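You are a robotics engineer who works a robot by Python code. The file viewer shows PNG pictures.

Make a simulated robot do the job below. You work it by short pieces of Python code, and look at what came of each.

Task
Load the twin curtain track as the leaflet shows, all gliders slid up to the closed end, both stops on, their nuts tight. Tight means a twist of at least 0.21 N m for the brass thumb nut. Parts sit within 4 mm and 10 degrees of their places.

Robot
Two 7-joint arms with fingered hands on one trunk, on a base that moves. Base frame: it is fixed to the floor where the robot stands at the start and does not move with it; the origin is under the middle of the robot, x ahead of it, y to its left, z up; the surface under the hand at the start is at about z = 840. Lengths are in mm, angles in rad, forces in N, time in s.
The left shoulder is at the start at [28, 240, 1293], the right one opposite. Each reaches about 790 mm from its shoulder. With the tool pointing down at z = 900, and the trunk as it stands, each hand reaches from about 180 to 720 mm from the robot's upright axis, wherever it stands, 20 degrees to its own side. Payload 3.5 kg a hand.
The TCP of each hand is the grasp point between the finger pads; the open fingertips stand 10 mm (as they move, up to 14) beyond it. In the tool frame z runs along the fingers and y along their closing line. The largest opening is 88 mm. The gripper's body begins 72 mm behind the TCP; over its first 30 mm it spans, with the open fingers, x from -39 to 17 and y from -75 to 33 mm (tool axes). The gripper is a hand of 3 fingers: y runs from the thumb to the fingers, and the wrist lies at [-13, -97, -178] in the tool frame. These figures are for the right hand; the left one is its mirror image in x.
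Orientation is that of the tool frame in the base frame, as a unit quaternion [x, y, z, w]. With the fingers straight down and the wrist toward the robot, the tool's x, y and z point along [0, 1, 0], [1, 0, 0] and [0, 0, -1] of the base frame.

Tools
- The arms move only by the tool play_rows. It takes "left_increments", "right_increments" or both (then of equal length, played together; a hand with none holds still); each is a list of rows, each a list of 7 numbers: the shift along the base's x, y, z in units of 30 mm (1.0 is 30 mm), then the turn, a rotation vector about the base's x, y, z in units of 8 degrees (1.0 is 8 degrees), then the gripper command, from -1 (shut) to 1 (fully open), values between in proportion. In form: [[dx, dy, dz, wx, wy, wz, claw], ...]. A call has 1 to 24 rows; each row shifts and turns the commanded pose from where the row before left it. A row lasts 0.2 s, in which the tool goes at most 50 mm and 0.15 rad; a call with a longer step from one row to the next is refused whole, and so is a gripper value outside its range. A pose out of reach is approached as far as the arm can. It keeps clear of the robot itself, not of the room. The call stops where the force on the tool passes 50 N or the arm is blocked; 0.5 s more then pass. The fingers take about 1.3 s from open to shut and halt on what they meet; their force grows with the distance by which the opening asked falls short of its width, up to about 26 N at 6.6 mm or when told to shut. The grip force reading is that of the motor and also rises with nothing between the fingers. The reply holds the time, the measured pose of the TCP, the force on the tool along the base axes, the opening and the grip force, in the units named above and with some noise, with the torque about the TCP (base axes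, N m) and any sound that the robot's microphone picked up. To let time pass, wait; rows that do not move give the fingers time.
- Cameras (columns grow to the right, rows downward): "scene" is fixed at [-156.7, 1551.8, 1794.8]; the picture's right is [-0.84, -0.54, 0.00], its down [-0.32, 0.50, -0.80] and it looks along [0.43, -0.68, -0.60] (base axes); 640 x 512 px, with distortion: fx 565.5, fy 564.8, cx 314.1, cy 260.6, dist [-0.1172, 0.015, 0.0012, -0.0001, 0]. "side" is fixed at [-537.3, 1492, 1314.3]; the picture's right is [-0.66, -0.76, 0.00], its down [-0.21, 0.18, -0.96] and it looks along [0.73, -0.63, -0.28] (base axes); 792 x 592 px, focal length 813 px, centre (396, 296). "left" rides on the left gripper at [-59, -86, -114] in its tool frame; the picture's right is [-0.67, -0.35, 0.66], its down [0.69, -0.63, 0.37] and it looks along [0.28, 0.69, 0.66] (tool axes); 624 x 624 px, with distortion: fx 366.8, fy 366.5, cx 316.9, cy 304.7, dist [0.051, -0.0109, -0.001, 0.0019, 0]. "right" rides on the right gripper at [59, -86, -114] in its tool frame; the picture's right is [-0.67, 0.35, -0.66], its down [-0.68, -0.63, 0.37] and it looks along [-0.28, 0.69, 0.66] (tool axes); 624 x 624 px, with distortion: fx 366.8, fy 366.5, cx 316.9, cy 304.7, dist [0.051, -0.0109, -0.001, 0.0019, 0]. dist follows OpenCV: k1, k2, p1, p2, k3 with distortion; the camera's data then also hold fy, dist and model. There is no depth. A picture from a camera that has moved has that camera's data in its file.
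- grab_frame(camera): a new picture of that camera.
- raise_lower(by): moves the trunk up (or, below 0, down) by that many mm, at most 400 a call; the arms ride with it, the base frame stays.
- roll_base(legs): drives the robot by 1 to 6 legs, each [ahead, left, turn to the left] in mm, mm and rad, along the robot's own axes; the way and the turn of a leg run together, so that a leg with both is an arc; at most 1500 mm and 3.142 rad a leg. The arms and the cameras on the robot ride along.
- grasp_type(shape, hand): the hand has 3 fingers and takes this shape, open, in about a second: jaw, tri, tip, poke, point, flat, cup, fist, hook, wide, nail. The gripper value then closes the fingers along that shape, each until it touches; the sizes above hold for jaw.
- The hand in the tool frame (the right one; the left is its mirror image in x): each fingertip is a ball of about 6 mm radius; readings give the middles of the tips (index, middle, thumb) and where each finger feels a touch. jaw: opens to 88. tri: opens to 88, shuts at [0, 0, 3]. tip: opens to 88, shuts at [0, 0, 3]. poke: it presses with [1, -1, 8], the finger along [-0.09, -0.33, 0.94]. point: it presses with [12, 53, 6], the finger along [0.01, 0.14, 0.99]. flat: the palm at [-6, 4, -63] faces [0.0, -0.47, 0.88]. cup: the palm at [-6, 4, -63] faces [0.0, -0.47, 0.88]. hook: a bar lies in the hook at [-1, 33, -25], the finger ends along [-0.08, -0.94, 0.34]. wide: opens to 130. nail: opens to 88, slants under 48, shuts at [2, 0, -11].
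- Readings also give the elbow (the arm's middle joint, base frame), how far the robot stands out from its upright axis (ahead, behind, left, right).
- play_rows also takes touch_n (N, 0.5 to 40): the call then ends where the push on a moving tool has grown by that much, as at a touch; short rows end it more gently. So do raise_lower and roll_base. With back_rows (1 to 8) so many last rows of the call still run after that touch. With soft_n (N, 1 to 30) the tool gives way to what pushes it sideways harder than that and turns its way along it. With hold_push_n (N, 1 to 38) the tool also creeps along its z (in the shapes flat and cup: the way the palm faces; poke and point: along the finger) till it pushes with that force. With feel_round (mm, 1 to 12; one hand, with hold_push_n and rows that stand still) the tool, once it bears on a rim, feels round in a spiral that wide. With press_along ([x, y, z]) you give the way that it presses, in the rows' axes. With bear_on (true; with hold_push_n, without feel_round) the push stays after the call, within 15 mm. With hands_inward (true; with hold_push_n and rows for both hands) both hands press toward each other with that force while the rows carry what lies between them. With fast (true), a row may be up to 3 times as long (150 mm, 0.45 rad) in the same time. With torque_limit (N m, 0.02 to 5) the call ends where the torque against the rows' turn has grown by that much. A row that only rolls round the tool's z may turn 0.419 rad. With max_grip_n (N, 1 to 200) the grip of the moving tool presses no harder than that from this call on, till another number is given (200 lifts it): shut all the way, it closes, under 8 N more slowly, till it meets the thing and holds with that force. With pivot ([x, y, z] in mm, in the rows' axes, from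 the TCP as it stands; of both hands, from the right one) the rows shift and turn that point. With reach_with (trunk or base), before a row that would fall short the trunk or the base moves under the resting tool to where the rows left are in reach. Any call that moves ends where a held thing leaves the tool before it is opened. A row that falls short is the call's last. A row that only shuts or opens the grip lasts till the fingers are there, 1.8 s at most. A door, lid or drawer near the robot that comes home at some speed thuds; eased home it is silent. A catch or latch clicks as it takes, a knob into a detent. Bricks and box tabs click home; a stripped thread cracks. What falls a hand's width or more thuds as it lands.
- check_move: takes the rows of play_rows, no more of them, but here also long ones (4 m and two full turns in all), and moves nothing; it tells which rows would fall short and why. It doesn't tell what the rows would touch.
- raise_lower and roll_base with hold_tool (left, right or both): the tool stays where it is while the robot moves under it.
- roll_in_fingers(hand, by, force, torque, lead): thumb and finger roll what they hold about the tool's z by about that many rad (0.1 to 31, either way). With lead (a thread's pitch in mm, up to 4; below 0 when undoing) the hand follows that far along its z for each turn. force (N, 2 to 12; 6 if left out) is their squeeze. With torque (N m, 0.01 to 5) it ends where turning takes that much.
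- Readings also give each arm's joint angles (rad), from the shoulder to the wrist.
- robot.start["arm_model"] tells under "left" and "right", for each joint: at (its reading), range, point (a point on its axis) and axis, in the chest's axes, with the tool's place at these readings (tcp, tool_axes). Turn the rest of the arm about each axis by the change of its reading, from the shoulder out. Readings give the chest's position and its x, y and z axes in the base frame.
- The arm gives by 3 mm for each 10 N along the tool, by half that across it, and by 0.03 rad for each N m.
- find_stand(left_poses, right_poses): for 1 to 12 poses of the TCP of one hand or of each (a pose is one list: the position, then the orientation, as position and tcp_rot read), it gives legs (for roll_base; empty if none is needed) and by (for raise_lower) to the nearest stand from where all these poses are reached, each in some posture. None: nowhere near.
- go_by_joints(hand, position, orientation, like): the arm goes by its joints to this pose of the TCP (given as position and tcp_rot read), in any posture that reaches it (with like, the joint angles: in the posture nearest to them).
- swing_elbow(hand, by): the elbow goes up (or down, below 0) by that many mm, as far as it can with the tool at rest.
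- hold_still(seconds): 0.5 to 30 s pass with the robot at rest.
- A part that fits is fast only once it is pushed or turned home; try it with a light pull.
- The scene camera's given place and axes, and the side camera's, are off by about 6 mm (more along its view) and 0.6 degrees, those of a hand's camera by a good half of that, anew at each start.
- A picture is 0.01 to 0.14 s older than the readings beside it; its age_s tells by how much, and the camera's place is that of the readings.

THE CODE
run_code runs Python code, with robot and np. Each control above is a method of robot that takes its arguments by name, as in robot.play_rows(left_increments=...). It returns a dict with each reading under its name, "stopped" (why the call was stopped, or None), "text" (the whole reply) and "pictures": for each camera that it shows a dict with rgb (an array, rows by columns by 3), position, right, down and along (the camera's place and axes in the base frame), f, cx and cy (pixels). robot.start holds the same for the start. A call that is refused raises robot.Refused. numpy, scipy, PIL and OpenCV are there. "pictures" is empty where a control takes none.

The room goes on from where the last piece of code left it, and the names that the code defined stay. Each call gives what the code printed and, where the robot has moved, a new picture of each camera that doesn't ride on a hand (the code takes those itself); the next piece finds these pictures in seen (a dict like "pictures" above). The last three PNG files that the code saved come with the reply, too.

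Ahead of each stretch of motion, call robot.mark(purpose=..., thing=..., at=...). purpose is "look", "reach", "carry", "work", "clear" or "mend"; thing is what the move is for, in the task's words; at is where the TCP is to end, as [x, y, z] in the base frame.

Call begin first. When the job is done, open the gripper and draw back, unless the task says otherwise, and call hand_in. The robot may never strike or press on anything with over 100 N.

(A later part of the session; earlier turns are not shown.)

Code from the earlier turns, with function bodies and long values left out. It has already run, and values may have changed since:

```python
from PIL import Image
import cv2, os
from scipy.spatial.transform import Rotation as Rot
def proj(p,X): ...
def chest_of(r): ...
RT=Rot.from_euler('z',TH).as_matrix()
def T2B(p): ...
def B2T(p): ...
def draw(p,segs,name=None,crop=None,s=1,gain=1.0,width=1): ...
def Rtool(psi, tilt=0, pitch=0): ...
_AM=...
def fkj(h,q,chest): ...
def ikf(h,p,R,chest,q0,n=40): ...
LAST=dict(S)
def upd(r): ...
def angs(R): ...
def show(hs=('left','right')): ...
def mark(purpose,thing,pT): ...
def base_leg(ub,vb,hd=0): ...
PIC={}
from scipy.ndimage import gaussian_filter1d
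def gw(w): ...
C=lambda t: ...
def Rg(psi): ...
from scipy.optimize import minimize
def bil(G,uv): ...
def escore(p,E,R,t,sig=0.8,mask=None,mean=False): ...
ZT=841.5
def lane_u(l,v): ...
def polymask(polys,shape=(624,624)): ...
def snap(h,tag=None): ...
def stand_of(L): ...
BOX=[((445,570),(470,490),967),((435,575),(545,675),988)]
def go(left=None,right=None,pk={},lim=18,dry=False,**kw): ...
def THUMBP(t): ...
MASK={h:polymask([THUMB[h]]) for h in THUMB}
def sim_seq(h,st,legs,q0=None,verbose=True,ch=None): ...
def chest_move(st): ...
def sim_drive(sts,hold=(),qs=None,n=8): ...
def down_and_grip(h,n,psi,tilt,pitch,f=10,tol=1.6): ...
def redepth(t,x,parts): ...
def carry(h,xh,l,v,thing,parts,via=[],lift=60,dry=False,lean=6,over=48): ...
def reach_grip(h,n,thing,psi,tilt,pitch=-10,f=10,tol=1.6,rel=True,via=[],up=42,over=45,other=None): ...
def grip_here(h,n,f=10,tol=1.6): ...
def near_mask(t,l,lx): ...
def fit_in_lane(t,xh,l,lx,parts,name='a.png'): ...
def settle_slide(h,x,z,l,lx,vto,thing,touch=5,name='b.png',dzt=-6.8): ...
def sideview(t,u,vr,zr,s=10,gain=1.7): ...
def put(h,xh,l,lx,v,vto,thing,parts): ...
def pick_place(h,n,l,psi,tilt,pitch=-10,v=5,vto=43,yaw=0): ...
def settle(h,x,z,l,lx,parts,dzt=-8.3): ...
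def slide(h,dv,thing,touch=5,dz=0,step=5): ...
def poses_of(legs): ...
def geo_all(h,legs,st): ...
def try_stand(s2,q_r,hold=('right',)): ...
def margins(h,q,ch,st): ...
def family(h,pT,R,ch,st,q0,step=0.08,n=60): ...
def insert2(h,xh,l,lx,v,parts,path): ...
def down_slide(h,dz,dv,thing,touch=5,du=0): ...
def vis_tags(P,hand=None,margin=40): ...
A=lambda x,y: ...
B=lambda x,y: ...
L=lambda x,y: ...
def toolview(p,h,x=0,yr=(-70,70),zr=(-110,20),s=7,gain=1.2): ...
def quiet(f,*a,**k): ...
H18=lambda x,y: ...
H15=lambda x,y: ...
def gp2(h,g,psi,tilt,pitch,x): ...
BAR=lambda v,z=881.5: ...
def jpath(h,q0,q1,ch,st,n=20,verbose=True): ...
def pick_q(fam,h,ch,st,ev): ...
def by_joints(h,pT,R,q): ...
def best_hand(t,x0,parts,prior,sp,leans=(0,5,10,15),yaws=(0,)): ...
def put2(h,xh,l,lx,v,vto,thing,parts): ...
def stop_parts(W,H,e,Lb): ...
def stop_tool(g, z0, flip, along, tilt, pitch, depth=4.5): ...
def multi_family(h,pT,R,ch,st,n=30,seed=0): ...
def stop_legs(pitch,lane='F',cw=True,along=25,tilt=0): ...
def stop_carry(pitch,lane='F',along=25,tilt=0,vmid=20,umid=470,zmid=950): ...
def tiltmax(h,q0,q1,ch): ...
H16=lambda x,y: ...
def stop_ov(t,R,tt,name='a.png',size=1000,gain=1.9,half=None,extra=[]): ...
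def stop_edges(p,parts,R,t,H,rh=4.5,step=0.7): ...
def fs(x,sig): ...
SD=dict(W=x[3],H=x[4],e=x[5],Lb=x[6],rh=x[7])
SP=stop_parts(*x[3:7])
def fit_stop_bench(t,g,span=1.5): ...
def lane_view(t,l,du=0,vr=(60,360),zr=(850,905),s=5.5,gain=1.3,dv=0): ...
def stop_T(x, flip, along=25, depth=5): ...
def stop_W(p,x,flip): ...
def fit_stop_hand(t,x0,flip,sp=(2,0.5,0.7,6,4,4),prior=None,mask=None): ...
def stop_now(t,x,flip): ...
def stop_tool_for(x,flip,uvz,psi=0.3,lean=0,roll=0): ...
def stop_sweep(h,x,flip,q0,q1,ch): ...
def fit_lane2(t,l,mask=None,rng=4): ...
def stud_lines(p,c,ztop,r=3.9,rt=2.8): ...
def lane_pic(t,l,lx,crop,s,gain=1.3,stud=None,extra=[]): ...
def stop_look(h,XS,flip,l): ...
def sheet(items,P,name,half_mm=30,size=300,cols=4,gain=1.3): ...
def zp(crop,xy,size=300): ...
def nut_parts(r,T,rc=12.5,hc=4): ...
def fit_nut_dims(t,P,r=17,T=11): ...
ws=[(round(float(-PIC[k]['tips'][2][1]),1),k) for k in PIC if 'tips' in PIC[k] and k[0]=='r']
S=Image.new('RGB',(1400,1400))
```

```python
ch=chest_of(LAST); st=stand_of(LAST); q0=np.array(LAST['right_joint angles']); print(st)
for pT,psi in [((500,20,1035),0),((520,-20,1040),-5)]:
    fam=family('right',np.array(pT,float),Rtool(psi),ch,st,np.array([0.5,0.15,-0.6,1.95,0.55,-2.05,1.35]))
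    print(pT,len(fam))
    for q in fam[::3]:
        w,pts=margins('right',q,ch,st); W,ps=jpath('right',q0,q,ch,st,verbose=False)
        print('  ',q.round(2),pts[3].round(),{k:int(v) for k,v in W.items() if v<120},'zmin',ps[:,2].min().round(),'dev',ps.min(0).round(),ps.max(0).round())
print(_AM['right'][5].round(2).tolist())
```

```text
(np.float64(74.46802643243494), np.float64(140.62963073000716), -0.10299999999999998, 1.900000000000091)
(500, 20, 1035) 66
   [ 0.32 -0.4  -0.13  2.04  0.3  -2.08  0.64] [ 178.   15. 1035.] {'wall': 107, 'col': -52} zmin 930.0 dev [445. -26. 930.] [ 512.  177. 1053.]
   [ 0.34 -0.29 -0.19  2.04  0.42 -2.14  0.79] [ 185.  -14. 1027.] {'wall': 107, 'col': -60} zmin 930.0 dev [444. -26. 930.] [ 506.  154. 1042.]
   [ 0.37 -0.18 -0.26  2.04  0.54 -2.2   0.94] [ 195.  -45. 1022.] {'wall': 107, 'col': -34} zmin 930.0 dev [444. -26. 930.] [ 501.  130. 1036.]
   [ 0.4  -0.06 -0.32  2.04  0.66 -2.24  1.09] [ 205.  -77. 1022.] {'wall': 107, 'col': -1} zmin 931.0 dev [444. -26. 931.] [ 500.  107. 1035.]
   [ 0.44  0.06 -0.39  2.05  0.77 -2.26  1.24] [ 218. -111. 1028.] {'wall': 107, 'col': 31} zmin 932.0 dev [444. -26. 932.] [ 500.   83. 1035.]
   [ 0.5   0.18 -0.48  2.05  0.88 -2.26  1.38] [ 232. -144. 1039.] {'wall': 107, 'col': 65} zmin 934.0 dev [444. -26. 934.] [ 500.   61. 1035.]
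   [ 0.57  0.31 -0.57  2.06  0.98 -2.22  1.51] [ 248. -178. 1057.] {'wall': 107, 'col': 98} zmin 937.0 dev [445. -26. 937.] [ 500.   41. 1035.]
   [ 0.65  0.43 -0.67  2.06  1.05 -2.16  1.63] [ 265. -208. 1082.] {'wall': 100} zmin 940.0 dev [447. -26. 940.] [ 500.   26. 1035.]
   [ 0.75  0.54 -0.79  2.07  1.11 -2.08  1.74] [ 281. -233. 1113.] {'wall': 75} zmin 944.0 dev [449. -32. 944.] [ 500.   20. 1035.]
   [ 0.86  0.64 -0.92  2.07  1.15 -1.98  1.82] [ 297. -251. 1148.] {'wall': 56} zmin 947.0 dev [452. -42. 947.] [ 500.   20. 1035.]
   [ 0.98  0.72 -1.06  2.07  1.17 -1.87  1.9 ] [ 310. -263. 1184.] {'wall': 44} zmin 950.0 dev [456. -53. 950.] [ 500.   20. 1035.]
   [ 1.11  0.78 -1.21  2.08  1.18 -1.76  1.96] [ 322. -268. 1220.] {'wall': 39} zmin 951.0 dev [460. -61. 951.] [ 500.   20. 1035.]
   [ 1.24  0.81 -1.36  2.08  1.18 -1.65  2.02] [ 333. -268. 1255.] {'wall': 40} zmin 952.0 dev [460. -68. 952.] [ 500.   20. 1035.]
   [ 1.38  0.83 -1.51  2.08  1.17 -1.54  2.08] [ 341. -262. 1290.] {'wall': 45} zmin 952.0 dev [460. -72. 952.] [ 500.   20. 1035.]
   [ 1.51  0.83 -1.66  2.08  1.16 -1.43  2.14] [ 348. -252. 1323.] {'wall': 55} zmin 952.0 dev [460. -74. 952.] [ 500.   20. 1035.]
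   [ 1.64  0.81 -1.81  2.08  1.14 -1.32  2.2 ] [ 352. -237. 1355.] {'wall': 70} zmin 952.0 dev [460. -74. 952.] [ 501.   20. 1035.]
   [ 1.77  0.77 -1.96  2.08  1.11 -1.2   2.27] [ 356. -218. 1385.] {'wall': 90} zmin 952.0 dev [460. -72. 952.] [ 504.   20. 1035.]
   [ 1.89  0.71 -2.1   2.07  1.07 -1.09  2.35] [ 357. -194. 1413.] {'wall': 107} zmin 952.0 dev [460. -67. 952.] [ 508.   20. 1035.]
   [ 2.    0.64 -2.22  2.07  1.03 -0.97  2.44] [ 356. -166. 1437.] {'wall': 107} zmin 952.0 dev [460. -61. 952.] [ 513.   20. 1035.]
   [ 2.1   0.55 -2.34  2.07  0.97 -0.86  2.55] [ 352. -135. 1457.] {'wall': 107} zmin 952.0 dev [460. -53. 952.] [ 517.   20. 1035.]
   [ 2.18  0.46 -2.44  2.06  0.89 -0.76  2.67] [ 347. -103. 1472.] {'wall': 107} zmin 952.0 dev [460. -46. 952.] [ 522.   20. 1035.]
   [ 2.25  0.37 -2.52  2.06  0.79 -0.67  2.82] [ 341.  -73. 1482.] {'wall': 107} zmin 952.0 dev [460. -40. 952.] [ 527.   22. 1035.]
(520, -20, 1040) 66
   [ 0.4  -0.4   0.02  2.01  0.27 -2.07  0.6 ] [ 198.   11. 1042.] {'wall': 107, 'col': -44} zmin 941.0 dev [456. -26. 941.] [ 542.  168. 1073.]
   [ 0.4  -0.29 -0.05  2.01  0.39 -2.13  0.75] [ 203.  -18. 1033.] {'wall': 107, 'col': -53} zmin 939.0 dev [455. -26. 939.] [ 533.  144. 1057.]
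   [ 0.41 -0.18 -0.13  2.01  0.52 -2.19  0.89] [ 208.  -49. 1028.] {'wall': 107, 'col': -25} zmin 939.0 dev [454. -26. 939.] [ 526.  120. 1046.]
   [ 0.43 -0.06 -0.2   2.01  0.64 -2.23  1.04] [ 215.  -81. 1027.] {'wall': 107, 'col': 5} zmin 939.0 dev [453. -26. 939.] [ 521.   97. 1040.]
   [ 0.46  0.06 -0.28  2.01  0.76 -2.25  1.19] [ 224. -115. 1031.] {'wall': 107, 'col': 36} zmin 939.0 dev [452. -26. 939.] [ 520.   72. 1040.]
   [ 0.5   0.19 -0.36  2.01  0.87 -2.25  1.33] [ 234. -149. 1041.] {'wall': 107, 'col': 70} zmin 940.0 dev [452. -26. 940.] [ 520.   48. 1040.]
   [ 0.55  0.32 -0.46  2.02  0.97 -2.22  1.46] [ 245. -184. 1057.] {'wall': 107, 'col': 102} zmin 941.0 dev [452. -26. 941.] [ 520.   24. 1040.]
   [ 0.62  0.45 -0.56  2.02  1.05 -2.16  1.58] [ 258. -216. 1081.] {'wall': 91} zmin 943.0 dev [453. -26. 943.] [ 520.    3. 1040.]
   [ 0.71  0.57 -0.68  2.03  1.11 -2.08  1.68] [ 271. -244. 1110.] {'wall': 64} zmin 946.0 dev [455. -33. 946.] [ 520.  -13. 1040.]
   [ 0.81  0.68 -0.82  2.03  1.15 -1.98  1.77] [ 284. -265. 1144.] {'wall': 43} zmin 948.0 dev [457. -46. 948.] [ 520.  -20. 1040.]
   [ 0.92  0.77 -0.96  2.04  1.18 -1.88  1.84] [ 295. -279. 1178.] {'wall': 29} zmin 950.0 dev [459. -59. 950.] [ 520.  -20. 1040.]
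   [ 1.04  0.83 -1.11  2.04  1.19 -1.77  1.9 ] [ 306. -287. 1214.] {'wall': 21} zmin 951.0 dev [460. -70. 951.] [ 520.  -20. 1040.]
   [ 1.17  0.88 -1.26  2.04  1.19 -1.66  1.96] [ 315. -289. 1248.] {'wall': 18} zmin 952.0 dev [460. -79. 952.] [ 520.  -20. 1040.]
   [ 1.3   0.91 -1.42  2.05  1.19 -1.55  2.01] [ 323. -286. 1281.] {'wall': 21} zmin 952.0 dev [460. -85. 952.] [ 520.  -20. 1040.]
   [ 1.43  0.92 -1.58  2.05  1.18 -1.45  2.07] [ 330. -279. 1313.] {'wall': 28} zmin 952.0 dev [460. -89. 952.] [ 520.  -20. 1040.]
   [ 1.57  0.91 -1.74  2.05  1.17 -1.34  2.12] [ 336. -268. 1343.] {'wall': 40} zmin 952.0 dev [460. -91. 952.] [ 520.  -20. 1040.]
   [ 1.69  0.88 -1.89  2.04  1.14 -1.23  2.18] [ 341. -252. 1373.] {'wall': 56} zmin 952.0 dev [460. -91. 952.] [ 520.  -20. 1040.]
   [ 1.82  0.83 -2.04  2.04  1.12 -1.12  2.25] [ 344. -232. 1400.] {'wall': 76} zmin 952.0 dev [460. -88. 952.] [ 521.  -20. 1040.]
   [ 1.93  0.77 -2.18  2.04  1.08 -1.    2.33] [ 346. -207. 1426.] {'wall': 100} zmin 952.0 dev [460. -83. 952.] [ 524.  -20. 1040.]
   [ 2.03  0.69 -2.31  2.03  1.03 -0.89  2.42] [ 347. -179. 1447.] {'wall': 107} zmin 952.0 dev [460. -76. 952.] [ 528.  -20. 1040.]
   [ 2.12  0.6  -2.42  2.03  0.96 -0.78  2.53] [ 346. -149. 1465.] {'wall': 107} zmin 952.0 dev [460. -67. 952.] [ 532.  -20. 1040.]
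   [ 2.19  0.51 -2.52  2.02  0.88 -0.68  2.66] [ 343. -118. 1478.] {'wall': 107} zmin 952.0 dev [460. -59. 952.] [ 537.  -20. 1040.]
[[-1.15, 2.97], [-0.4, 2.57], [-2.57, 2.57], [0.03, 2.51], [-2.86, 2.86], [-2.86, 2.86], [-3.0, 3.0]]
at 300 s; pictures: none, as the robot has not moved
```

```python
TRV=np.array([520,-20,1040.]); fam=family('right',TRV,Rtool(-5),ch,st,np.array([0.55,0.32,-0.46,2.02,0.97,-2.22,1.46])); QTR=pick_q(fam,'right',ch,st,-180); print(QTR.round(2))
G2=np.array([575.5,941,-74.3]); gp,gR=stop_tool(G2,ZT,False,15,0,0,5.5); ydir=RT.T@gR[:,1]; gp0=gp+ydir*15; print(gp.round(1),gp0.round(1))
qs={'left':np.array(LAST['left_joint angles']),'right':QTR}
for FS in [(135,880,-0.18,st[3]),(135,800,-0.1,st[3]),(150,760,-0.1,st[3]),(150,700,-0.1,st[3])]:
    print('==',FS); o=sim_drive([FS],qs=qs)
    E,W,q=sim_seq('left',FS,[('pre',[(gp0+[0,0,75],gR)]),('down',[(gp0,gR)]),('up',[(gp0+[0,0,190],gR)])],o['left'],ch=chest_move(FS)); print(E,W)
```

```text
[ 0.56  0.32 -0.46  2.02  0.97 -2.22  1.47]
[590.2 944.1 856.3] [594.3 929.7 856.3]
== (135, 880, -0.18, 1.900000000000091)
 drive left err 0.0 {'jig': 68} tcp [ 584. 1086. 1035.] -29.6 elb [ 349. 1375. 1315.] [ 0.83  1.58 -1.19  2.26  0.9  -0.76  1.22]
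 drive right err 0.0 {'jig': 77} tcp [ 567.  686. 1040.] -9.4 elb [ 281.  543. 1058.] [ 0.56  0.32 -0.46  2.02  0.97 -2.22  1.47]
   pre err 0.0 {} [ 470. 1253. 1247.] [ 1.14  0.98 -1.57  1.74  1.55 -0.52 -0.01]
   down err 0.0 {'bench': 46} [ 466. 1233. 1198.] [ 1.02  0.85 -1.59  1.53  1.55 -0.41 -0.18]
   up err 0.0 {} [ 465. 1272. 1318.] [ 1.35  1.14 -1.52  1.92  1.77 -0.69  0.08]
0.020594612770327866 {'bench': 46}
== (135, 800, -0.1, 1.900000000000091)
 drive left err 0.0 {'jig': 68} tcp [ 566. 1041. 1035.] -25.0 elb [ 309. 1311. 1315.] [ 0.83  1.58 -1.19  2.26  0.9  -0.76  1.22]
 drive right err 0.0 {'jig': 77} tcp [ 581.  641. 1040.] -4.8 elb [ 307.  476. 1058.] [ 0.56  0.32 -0.46  2.02  0.97 -2.22  1.47]
   pre err 0.0 {} [ 424. 1221. 1252.] [ 1.1   1.07 -1.54  1.69  1.89 -0.55 -0.44]
   down err 0.0 {'bench': 46} [ 421. 1201. 1197.] [ 0.95  0.93 -1.51  1.49  1.92 -0.49 -0.64]
   up err 0.0 {} [ 413. 1239. 1321.] [ 1.31  1.23 -1.51  1.88  2.03 -0.72 -0.29]
0.04557696831239371 {'bench': 46}
== (150, 760, -0.1, 1.900000000000091)
 drive left err 0.0 {'jig': 68} tcp [ 581. 1001. 1035.] -25.0 elb [ 324. 1271. 1315.] [ 0.83  1.58 -1.19  2.26  0.9  -0.76  1.22]
 drive right err 0.0 {'jig': 77} tcp [ 596.  601. 1040.] -4.8 elb [ 322.  436. 1058.] [ 0.56  0.32 -0.46  2.02  0.97 -2.22  1.47]
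   pre err 0.1 {} [ 416. 1207. 1260.] [ 1.05  1.18 -1.53  1.75  1.97 -0.54 -0.58]
   down err 0.0 {'bench': 46} [ 416. 1189. 1205.] [ 0.9   1.03 -1.49  1.55  2.   -0.49 -0.76]
   up err 0.0 {} [ 400. 1225. 1327.] [ 1.26  1.36 -1.49  1.93  2.1  -0.72 -0.41]
0.08862666206286099 {'bench': 46}
== (150, 700, -0.1, 1.900000000000091)
 drive left err 0.0 {'jig': 68} tcp [ 581.  941. 1035.] -25.0 elb [ 324. 1211. 1315.] [ 0.83  1.58 -1.19  2.26  0.9  -0.76  1.22]
 drive right err 0.0 {'jig': 77} tcp [ 596.  541. 1040.] -4.8 elb [ 322.  376. 1058.] [ 0.56  0.32 -0.46  2.02  0.97 -2.22  1.47]
   pre err 0.2 {} [ 385. 1173. 1261.] [ 0.93  1.29 -1.41  1.71  2.19 -0.63 -0.84]
   down err 0.0 {'bench': 46} [ 390. 1154. 1207.] [ 0.79  1.13 -1.38  1.5   2.21 -0.59 -1.02]
   up err 0.0 {} [ 366. 1188. 1326.] [ 1.14  1.48 -1.39  1.89  2.29 -0.81 -0.64]
0.1811920493600655 {'bench': 46}
at 300 s; pictures: none, as the robot has not moved
```

```python
FS=(140,740,-0.1,st[3])
def colfront(ub,hd): return ub+max(97*np.cos(hd)+98*abs(np.sin(hd)),0)+70
NP=np.array([861,322.4,852.5])
for psi in (15,25):
  for hd in (0.2,0.35,0.5,0.65):
    ub=402-30-colfront(0,hd)
    for vb in (340,400,460):
        S2=(ub,vb,hd,st[3]); c2=chest_move(S2)
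        q,e,pts=ikf('right',T2B(NP),Rtool(psi),c2,np.array([0.9,0.3,-0.6,1.0,0.5,-1.2,0.5]),n=300); pts=B2T(pts)
        print(psi,hd,round(ub),vb,'err %.1f'%e,'S-W',np.linalg.norm(pts[1]-pts[5]).round(),pts[1].round(),pts[5].round())
r=robot.find_stand(right_poses=[[*map(float,T2B(NP)),*map(float,Rot.from_matrix(Rtool(20)).as_quat())]]); print(r['text'])
```

```text
15 0.2 187 340 err 5.4 S-W 590.0 [ 270.  114. 1304.] [ 765.  283. 1031.]
15 0.2 187 400 err 0.0 S-W 582.0 [ 267.  172. 1299.] [ 771.  285. 1030.]
15 0.2 187 460 err 0.3 S-W 573.0 [ 266.  231. 1298.] [ 770.  285. 1030.]
15 0.35 177 340 err 0.1 S-W 573.0 [ 290.  126. 1298.] [ 771.  285. 1030.]
15 0.35 177 400 err 0.2 S-W 560.0 [ 288.  185. 1297.] [ 771.  285. 1030.]
15 0.35 177 460 err 0.0 S-W 553.0 [ 287.  244. 1296.] [ 771.  285. 1030.]
15 0.5 170 340 err 0.0 S-W 550.0 [ 311.  143. 1296.] [ 771.  285. 1030.]
15 0.5 170 400 err 0.0 S-W 538.0 [ 309.  202. 1295.] [ 771.  285. 1030.]
15 0.5 170 460 err 0.0 S-W 533.0 [ 308.  261. 1294.] [ 771.  285. 1030.]
15 0.65 165 340 err 0.3 S-W 526.0 [ 332.  163. 1294.] [ 771.  285. 1030.]
15 0.65 165 400 err 0.0 S-W 517.0 [ 330.  222. 1293.] [ 771.  285. 1030.]
15 0.65 165 460 err 0.0 S-W 514.0 [ 329.  281. 1293.] [ 771.  285. 1030.]
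25 0.2 187 340 err 7.5 S-W 590.0 [ 270.  114. 1303.] [ 770.  268. 1032.]
25 0.2 187 400 err 0.1 S-W 586.0 [ 268.  172. 1300.] [ 778.  270. 1030.]
25 0.2 187 460 err 0.1 S-W 579.0 [ 267.  231. 1299.] [ 779.  270. 1030.]
25 0.35 177 340 err 0.0 S-W 576.0 [ 290.  126. 1298.] [ 779.  270. 1030.]
25 0.35 177 400 err 0.0 S-W 565.0 [ 288.  185. 1297.] [ 779.  270. 1030.]
25 0.35 177 460 err 0.0 S-W 559.0 [ 287.  244. 1296.] [ 779.  270. 1030.]
25 0.5 170 340 err 0.0 S-W 553.0 [ 311.  143. 1296.] [ 779.  270. 1030.]
25 0.5 170 400 err 0.1 S-W 543.0 [ 310.  202. 1295.] [ 779.  270. 1030.]
25 0.5 170 460 err 0.0 S-W 539.0 [ 308.  261. 1294.] [ 779.  270. 1030.]
25 0.65 165 340 err 0.0 S-W 530.0 [ 332.  164. 1294.] [ 779.  270. 1030.]
25 0.65 165 400 err 0.1 S-W 522.0 [ 330.  222. 1293.] [ 779.  270. 1030.]
25 0.65 165 460 err 0.0 S-W 521.0 [ 329.  281. 1293.] [ 779.  270. 1030.]
legs: [[225.0, 150.0, 0.0]]
by: -200.0
at 300 s; pictures: scene, side
```

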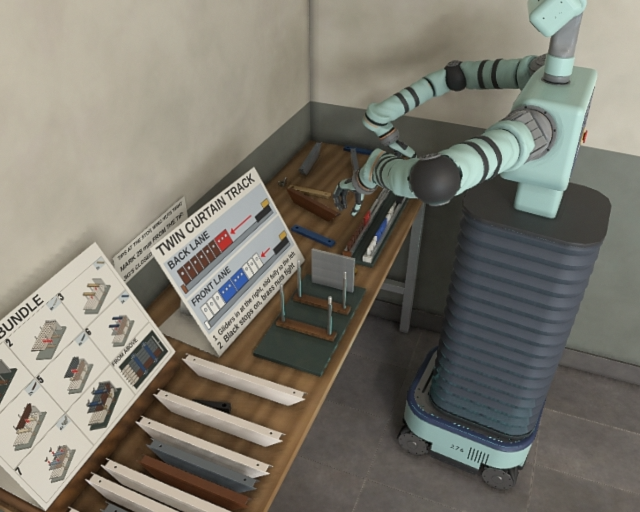

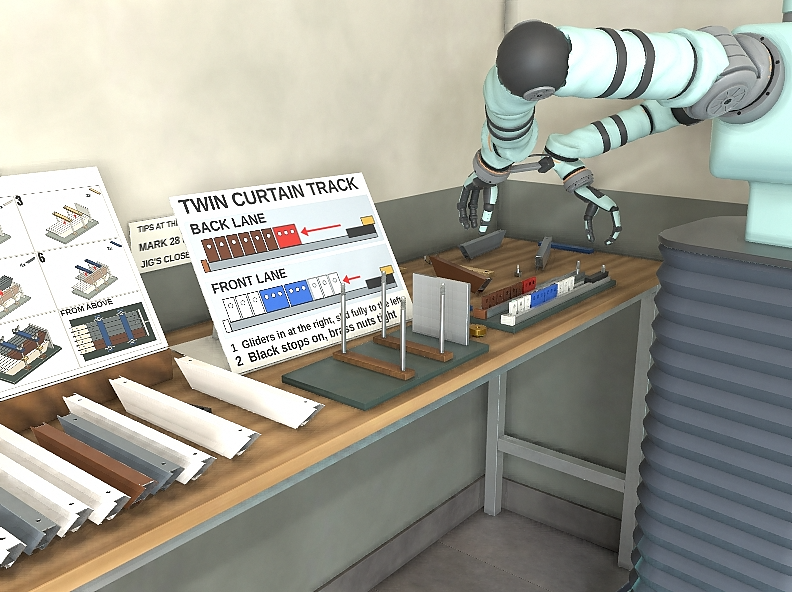

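```python
def sim_drive2(a,b,qs,n=10):
    out={}
    for h in ('left','right'):
        W={}; q=qs[h]
        for s in np.linspace(0,1,n+1):
            s_=tuple(np.array(a)+(np.array(b)-np.array(a))*s); c=chest_move(s_); w,pts=margins(h,q,c,s_)
            for k,v in w.items(): W[k]=min(W.get(k,999),v)
        p,R,_,_=fkj(h,q,c); print(' drive',h,{k:int(v) for k,v in W.items() if v<100},'tcp',B2T(p).round(),angs(R)[0],'elb',pts[3].round())
o=sim_drive([FS],qs=qs)
E,W,qL=sim_seq('left',FS,[('pre',[(gp0+[0,0,75],gR)]),('down',[(gp0,gR)]),('up',[(gp0+[0,-5,60],gR),(np.array([565,915,1045.]),Rtool(-45))])],o['left'],ch=chest_move(FS)); print(E,W)
S2=(157,400,0.6,st[3]); sim_drive2(FS,S2,{'left':qL,'right':QTR})
Rn=Rtool(20)
E,W,qR=sim_seq('right',S2,[('in',[(np.array([640,350,1030.]),Rtool(28)),(np.array([780,295,960.]),Rtool(22)),(np.array([855,316,910.]),Rn)]),('down',[(NP,Rn)]),('up',[(NP+[-5,-5,45],Rn),(np.array([760,290,985.]),Rn),(np.array([650,330,1020.]),Rtool(22))])],QTR,ch=chest_move(S2)); print(E,W)
for HS in [(75,142,-0.1,st[3]),(75,170,-0.1,st[3]),(75,190,-0.2,st[3])]:
    print(HS); sim_drive2(S2,HS,{'left':qL,'right':qR})
    pp,pR=stop_tool([lane_u('B',-48.9),-48.9,0.3],858,False,15,0,0,5.5)
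    E,W,q=sim_seq('left',HS,[('pre',[(pp+[0,0,50],pR)]),('down',[(pp,pR)])],qL,ch=chest_move(HS)); print(E,W)
```

```text
 drive left err 0.0 {'jig': 68} tcp [ 571.  981. 1035.] -25.0 elb [ 314. 1251. 1315.] [ 0.83  1.58 -1.19  2.26  0.9  -0.76  1.22]
 drive right err 0.0 {'jig': 77} tcp [ 586.  581. 1040.] -4.8 elb [ 312.  416. 1058.] [ 0.56  0.32 -0.46  2.02  0.97 -2.22  1.47]
   pre err 0.3 {} [ 398. 1194. 1256.] [ 1.    1.2  -1.46  1.7   2.08 -0.6  -0.69]
   down err 0.0 {'bench': 46} [ 400. 1174. 1202.] [ 0.86  1.05 -1.43  1.5   2.1  -0.55 -0.88]
   up err 0.3 {} [ 371. 1217. 1341.] [ 1.3   1.45 -1.59  2.2   1.23 -0.67  0.8 ]
0.28440833500199125 {'bench': 46}
 drive left {} tcp [ 369.  808. 1045.] -4.9 elb [  26.  913. 1341.]
 drive right {'jig': 77, 'leaf': 90} tcp [ 601.  565. 1040.] 35.3 elb [ 497.  263. 1058.]
   in err 0.0 {'back': 18, 'leaf': 26} [ 513.  140. 1079.] [ 0.36  0.65  0.01  1.3   0.84 -1.23  0.55]
   down err 0.0 {'back': 12, 'leaf': 47, 'bench': 42} [ 515.  162. 1074.] [ 0.41  0.6  -0.04  1.07  0.76 -1.01  0.44]
   up err 0.0 {'back': 22, 'leaf': 27} [ 432.   72. 1054.] [ 0.    0.65  0.06  2.34  1.09 -2.01  1.24]
0.012213953572435743 {'back': 12, 'jig': 91, 'leaf': 26, 'bench': 42}
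(75, 142, -0.1, 1.900000000000091)
 drive left {'jig': 82} tcp [ 500.  317. 1045.] -45.0 elb [ 306.  619. 1341.]
 drive right {'wall': 21, 'leaf': 62} tcp [ 407. -229. 1020.] -18.1 elb [  74. -286. 1054.]
   pre err 0.0 {} [ 383.  250. 1184.] [ 1.26 -0.04 -1.48  1.1   1.05 -1.59  2.17]
   down err 0.0 {'bench': 62} [ 364.  236. 1162.] [ 1.19 -0.12 -1.55  0.92  0.95 -1.43  2.12]
0.030163363861072417 {'bench': 62}
(75, 170, -0.1, 1.900000000000091)
 drive left {'jig': 82} tcp [ 500.  345. 1045.] -45.0 elb [ 306.  647. 1341.]
 drive right {'wall': 49, 'leaf': 62} tcp [ 407. -201. 1020.] -18.1 elb [  74. -258. 1054.]
   pre err 0.1 {} [ 367.  246. 1188.] [ 1.29 -0.15 -1.48  0.92  1.05 -1.53  2.11]
   down err 0.0 {'bench': 62} [ 341.  227. 1166.] [ 1.22 -0.26 -1.55  0.69  0.97 -1.34  2.03]
0.07098847717506804 {'bench': 62}
(75, 190, -0.2, 1.900000000000091)
 drive left {'jig': 82} tcp [ 515.  322. 1045.] -50.7 elb [ 352.  641. 1341.]
 drive right {'wall': 72, 'leaf': 62} tcp [ 368. -212. 1020.] -23.8 elb [  31. -236. 1054.]
   pre err 0.1 {} [ 383.  249. 1189.] [ 1.29 -0.1  -1.47  0.94  1.08 -1.57  2.17]
   down err 0.0 {'bench': 62} [ 356.  232. 1167.] [ 1.22 -0.21 -1.54  0.71  0.99 -1.38  2.09]
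0.06361260951234914 {'bench': 62}
at 300 s; pictures: none, as the robot has not moved
```

```python
mark('clear','black stop (front lane)',TRV)
r=by_joints('right',TRV,Rtool(-5),QTR)
print(LAST['right_joint angles'],QTR.round(2))
o=sim_drive([FS])
```

```text
>> ['stops so far: 1']
t 302.9 stopped None base [ 74.5 140.6] -0.103 chest z 1292.0
right [ 518.9  -19.6 1040.4] (np.float64(-5.1), np.float64(0.2), np.float64(-0.0)) F [ 0.3 -0.4 -0.7] w 26.5 g 0.1 elb [ 250. -203. 1068.] q [0.586, 0.387, -0.506, 2.032, 1.023, -2.204, 1.538]
[0.586, 0.387, -0.506, 2.032, 1.023, -2.204, 1.538] [ 0.56  0.32 -0.46  2.02  0.97 -2.22  1.47]
 drive left err 0.0 {'jig': 68} tcp [ 572.  980. 1036.] -25.0 elb [ 315. 1250. 1315.] [ 0.84  1.58 -1.19  2.26  0.9  -0.76  1.22]
 drive right err 0.0 {'jig': 79} tcp [ 584.  580. 1042.] -4.8 elb [ 318.  398. 1069.] [ 0.59  0.39 -0.51  2.03  1.02 -2.2   1.54]
at 303 s; pictures: scene, side
```

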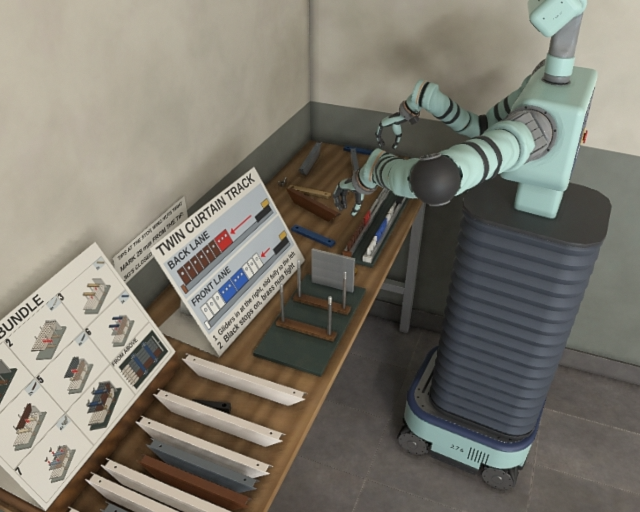

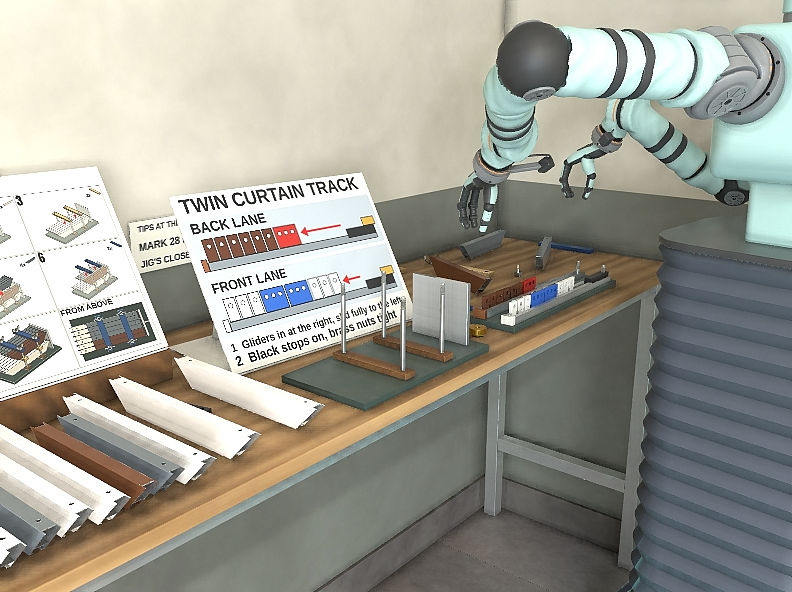

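```python
t0=snap('right'); print(t0)
mark('reach','black stop (back lane)',gp0)
r=upd(robot.roll_base(legs=[base_leg(*FS[:3])])); print(r['stopped']); show(['left','right'])
t=snap('left'); t2=snap('right'); print(t,t2)
draw(C(t),[(T2B([G2[0],G2[1],859.3]),'red')],'a.png',None,1.6,1.3); draw(C(t0),[],'b.png',None,1.6,1.3)
```

```text
r_127
None
t 306.4 stopped None base [141.4 735.5] -0.099 chest z 1291.2
left [ 572.8  975.6 1034.7] (np.float64(-25.0), np.float64(0.2), np.float64(-5.5)) F [ 0.1  0.5 -0.4] w 22.7 g 0.1 elb [ 308. 1247. 1316.] q [0.838, 1.578, -1.189, 2.265, 0.901, -0.764, 1.216]
right [ 585.3  576.  1038.8] (np.float64(-4.6), np.float64(0.2), np.float64(0.1)) F [ 0.5 -0.3 -0.1] w 26.5 g 0.1 elb [ 319.  395. 1068.] q [0.586, 0.389, -0.506, 2.03, 1.025, -2.203, 1.534]
l_128 r_129
at 306 s; pictures: scene, side, a.png, b.png
```

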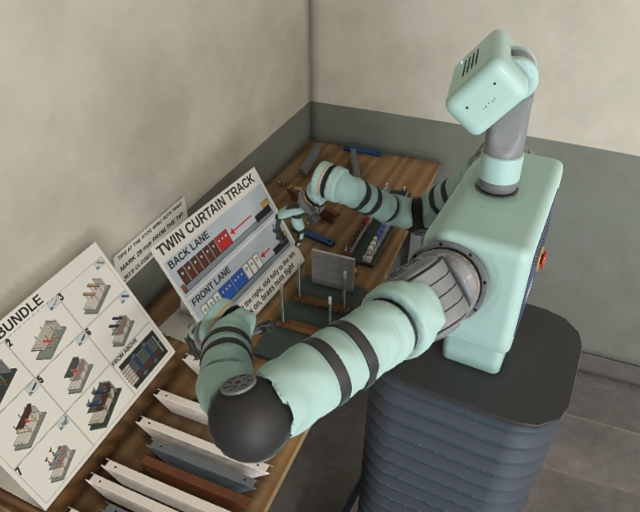

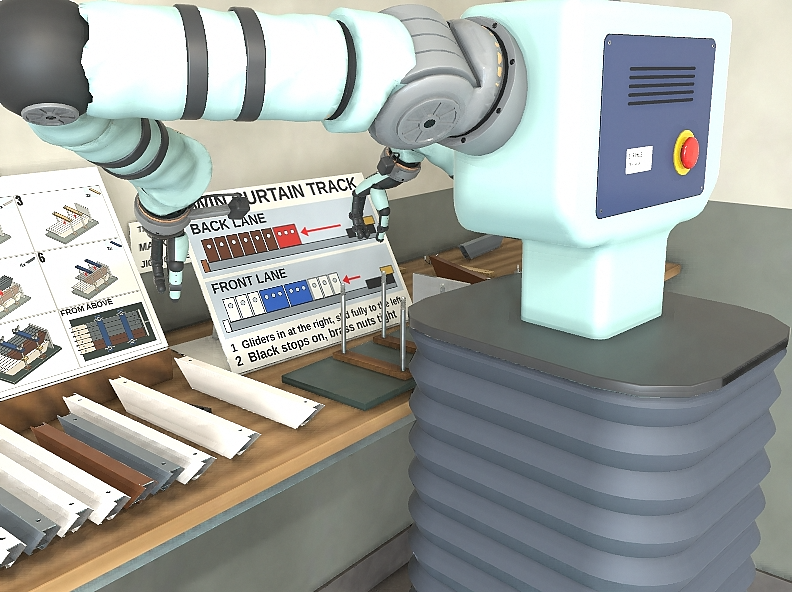

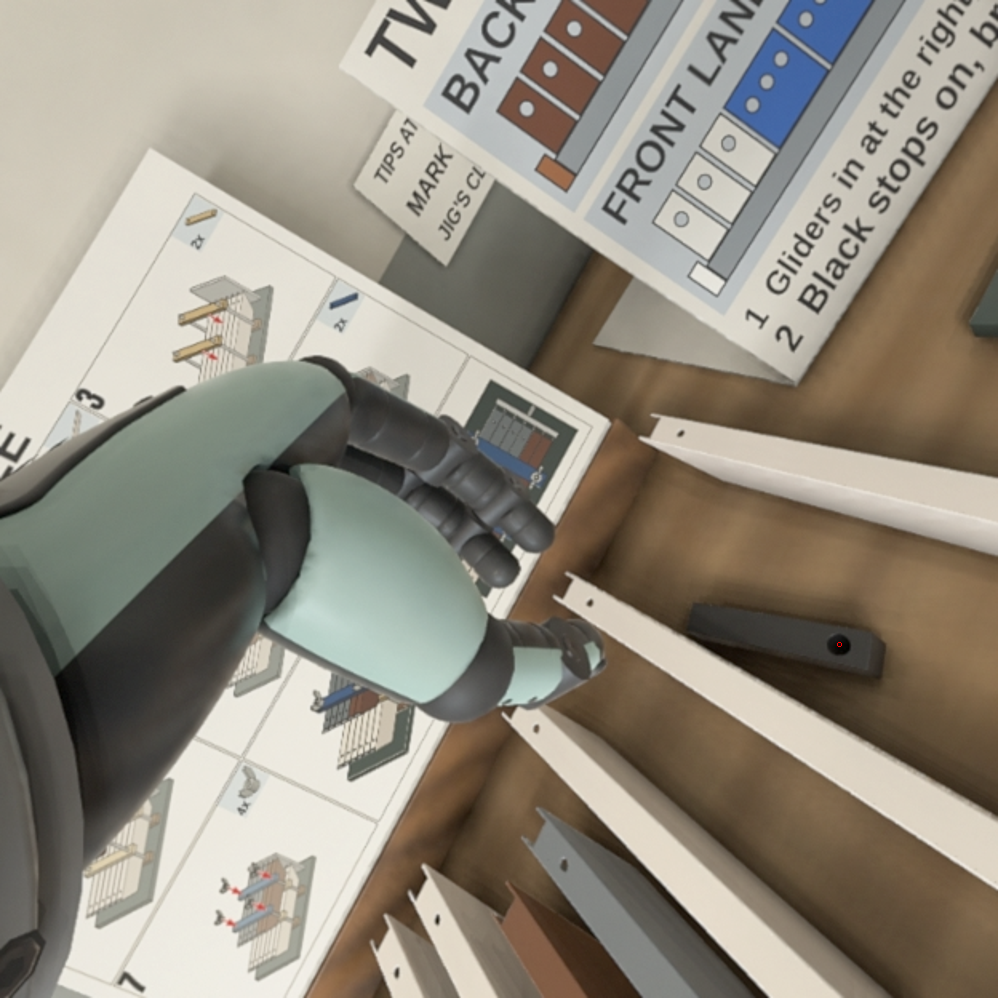

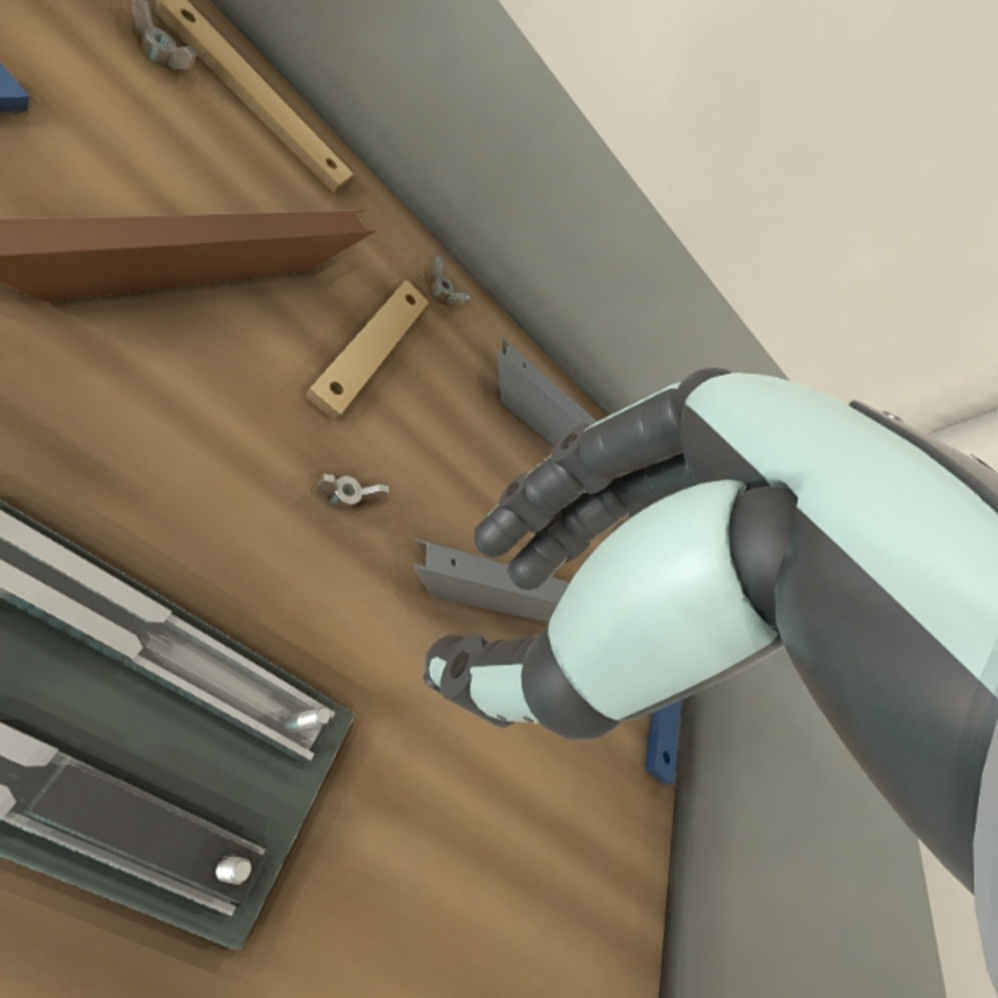

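```python
def fit_stop2(t,g,span=1.0,vbar=969.5):
    # as fit_stop_bench, but whatever the white bar hides is left out
    p=C(t); bar=np.array([[u,v,z] for u in (440,720) for v in (vbar,992) for z in (ZT,881.5)]); uv=proj(p,T2B(np.array([bar[i]*(1-s)+bar[i+4]*s for i in range(4) for s in np.linspace(0,1,15)])))
    uv=uv[uv.min(1)>-1000]; top=proj(p,T2B(np.array([[u,v,881.5] for u in np.linspace(500,720,12) for v in (vbar,992)]))); top=top[top.min(1)>-1000]
    m=MASK[p['hand']]&polymask([THUMBP(t),cv2.convexHull(top.astype(np.float32))[:,0]]); g=np.array(g,float)
    for sig in (1.4,0.8):
        E=stop_edges(p,SP,Rg(g[2]),T2B([g[0],g[1],ZT]),SD['H'],SD['rh']); f=lambda x:-escore(p,E,Rg(x[2]),T2B([x[0],x[1],ZT]),sig,m,True)
        if sig>1 and span: g=min([g+[a,b,c] for a in np.linspace(-span,span,5) for b in np.linspace(-span,span,5) for c in (-span,0,span)],key=f)
        g=minimize(f,g,method='Nelder-Mead',options=dict(initial_simplex=np.vstack([g,g+np.diag([.5,.5,.7])]),xatol=0.02,fatol=1e-4)).x
    return g,-f(g)
def bar_edge(t,us=(560,580,600,620),v0=971.5):
    p=C(t); out=[]
    for u in us:
        vs=np.arange(v0-5,v0+5,0.1); uv=proj(p,T2B(np.c_[np.full(len(vs),u),vs,np.full(len(vs),881.5)]))
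        a=bil(p['rgb'].astype(float),uv).mean(1); d=np.gradient(gaussian_filter1d(a,3)); out.append(round(float(vs[d.argmax()]),1))
    return out
g,s=fit_stop2('l_128',G2); print(g.round(2),s,bar_edge('l_128'))
stop_ov('l_128',Rg(g[2]),T2B([g[0],g[1],ZT]),'a.png',size=1000,extra=[(T2B(np.array([[u,971.5,881.5] for u in range(540,660,10)])),'cyan')])
```

```text
[575.94 941.18 -73.97] 4.326256745596474 [971.1, 970.9, 971.0, 971.1]
at 306 s; pictures: a.png
```

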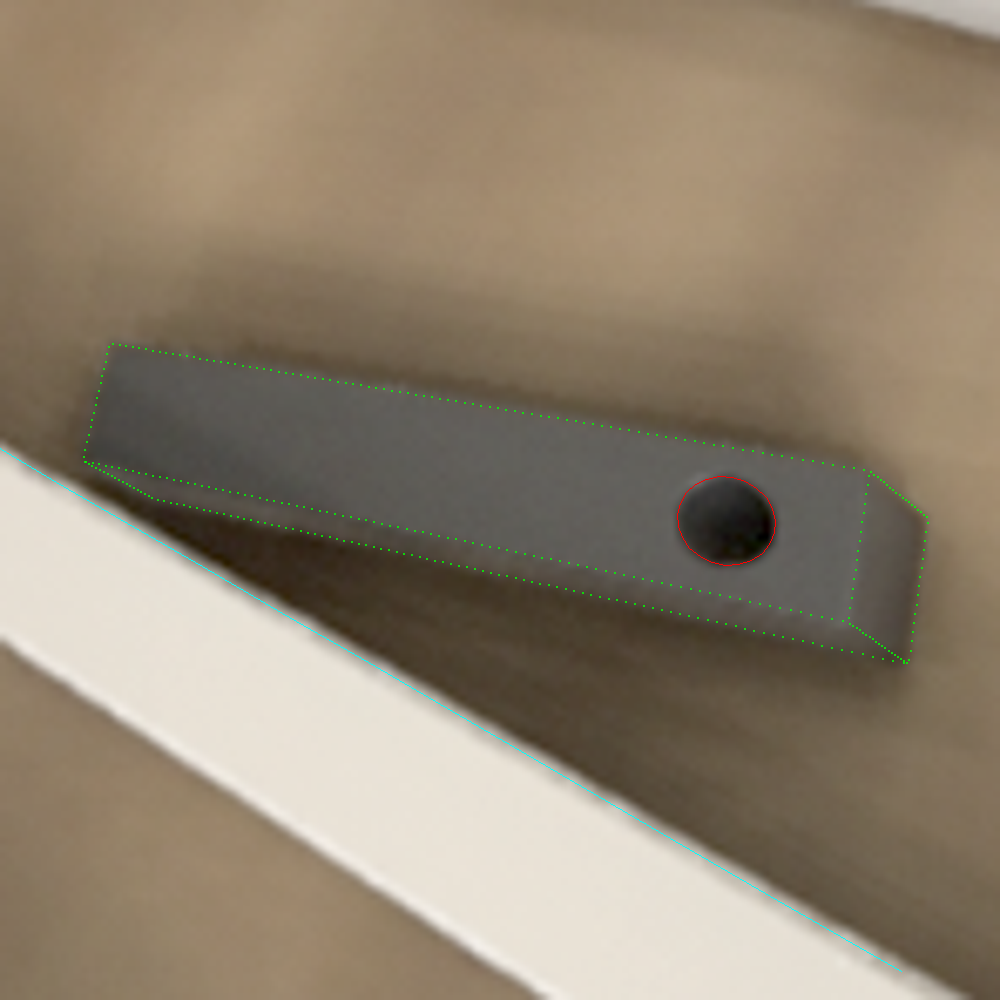

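```python
G2=g.copy(); AL=14
gp,gR=stop_tool(G2,ZT,False,AL,0,0,5.5); ydir=RT.T@gR[:,1]; gp0=gp+ydir*(32.5-1-13.57-1.7); print(gp0.round(1))
mark('reach','black stop (back lane)',gp0)
go(left=[(gp0+[0,0,85],gR,gw(52)),(gp0+[0,0,42],gR,gw(52))],pk=dict(blend=20))
t=snap('left'); print(t,LAST['left_fingertips'])
g,s=fit_stop2(t,G2); print(g.round(2),s,bar_edge(t,us=(545,560,580,600)))
p=C(t); W=lambda X:p['tcp']+np.array(X,float)@p['R'].T
segs=[]
for y in range(-70,1,10): segs.append((W([[0,y,z] for z in np.linspace(-60,10,15)]),(255,255,0,110)))
for z in range(-60,11,10): segs.append((W([[0,y,z] for y in np.linspace(-70,0,15)]),(0,255,255,110)))
segs+=[(W(q),'red') for q in p['tips']]
draw(p,segs,'b.png',(200,330,440,570),4,1.2)
stop_ov(t,Rg(g[2]),T2B([g[0],g[1],ZT]),'a.png',size=1000,half=130,extra=[(T2B(np.array([[u,971,881.5] for u in range(540,660,10)])),'cyan')])
```

```text
[594.2 928.5 856.3]
 guard left err 0.3 {'bench': 88} elb [ 393. 1182. 1228.] q [ 0.91  1.13 -1.41  1.61  2.08 -0.6  -0.76]
>> ["left joints allow a turn about the tool's z of: [3.665, -0.175]", 'stops so far: 1']
t 309.0 stopped None base [141.3 735.3] -0.099 chest z 1292.4
left [593.  930.3 896.1] (np.float64(-74.0), np.float64(-0.3), np.float64(-0.3)) F [0.2 0.1 1. ] w 51.4 g 0.0 elb [ 393. 1185. 1229.] q [0.913, 1.145, -1.422, 1.623, 2.073, -0.585, -0.761]
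l_130 [[-4.8, 31.9, 2.4], [9.0, 31.0, 2.5], [0.3, -32.3, 3.1]]
[576.27 940.47 -73.93] 4.163426151214838 [971.1, 971.3, 971.3, 971.4]
at 309 s; pictures: scene, side, b.png, a.png
```

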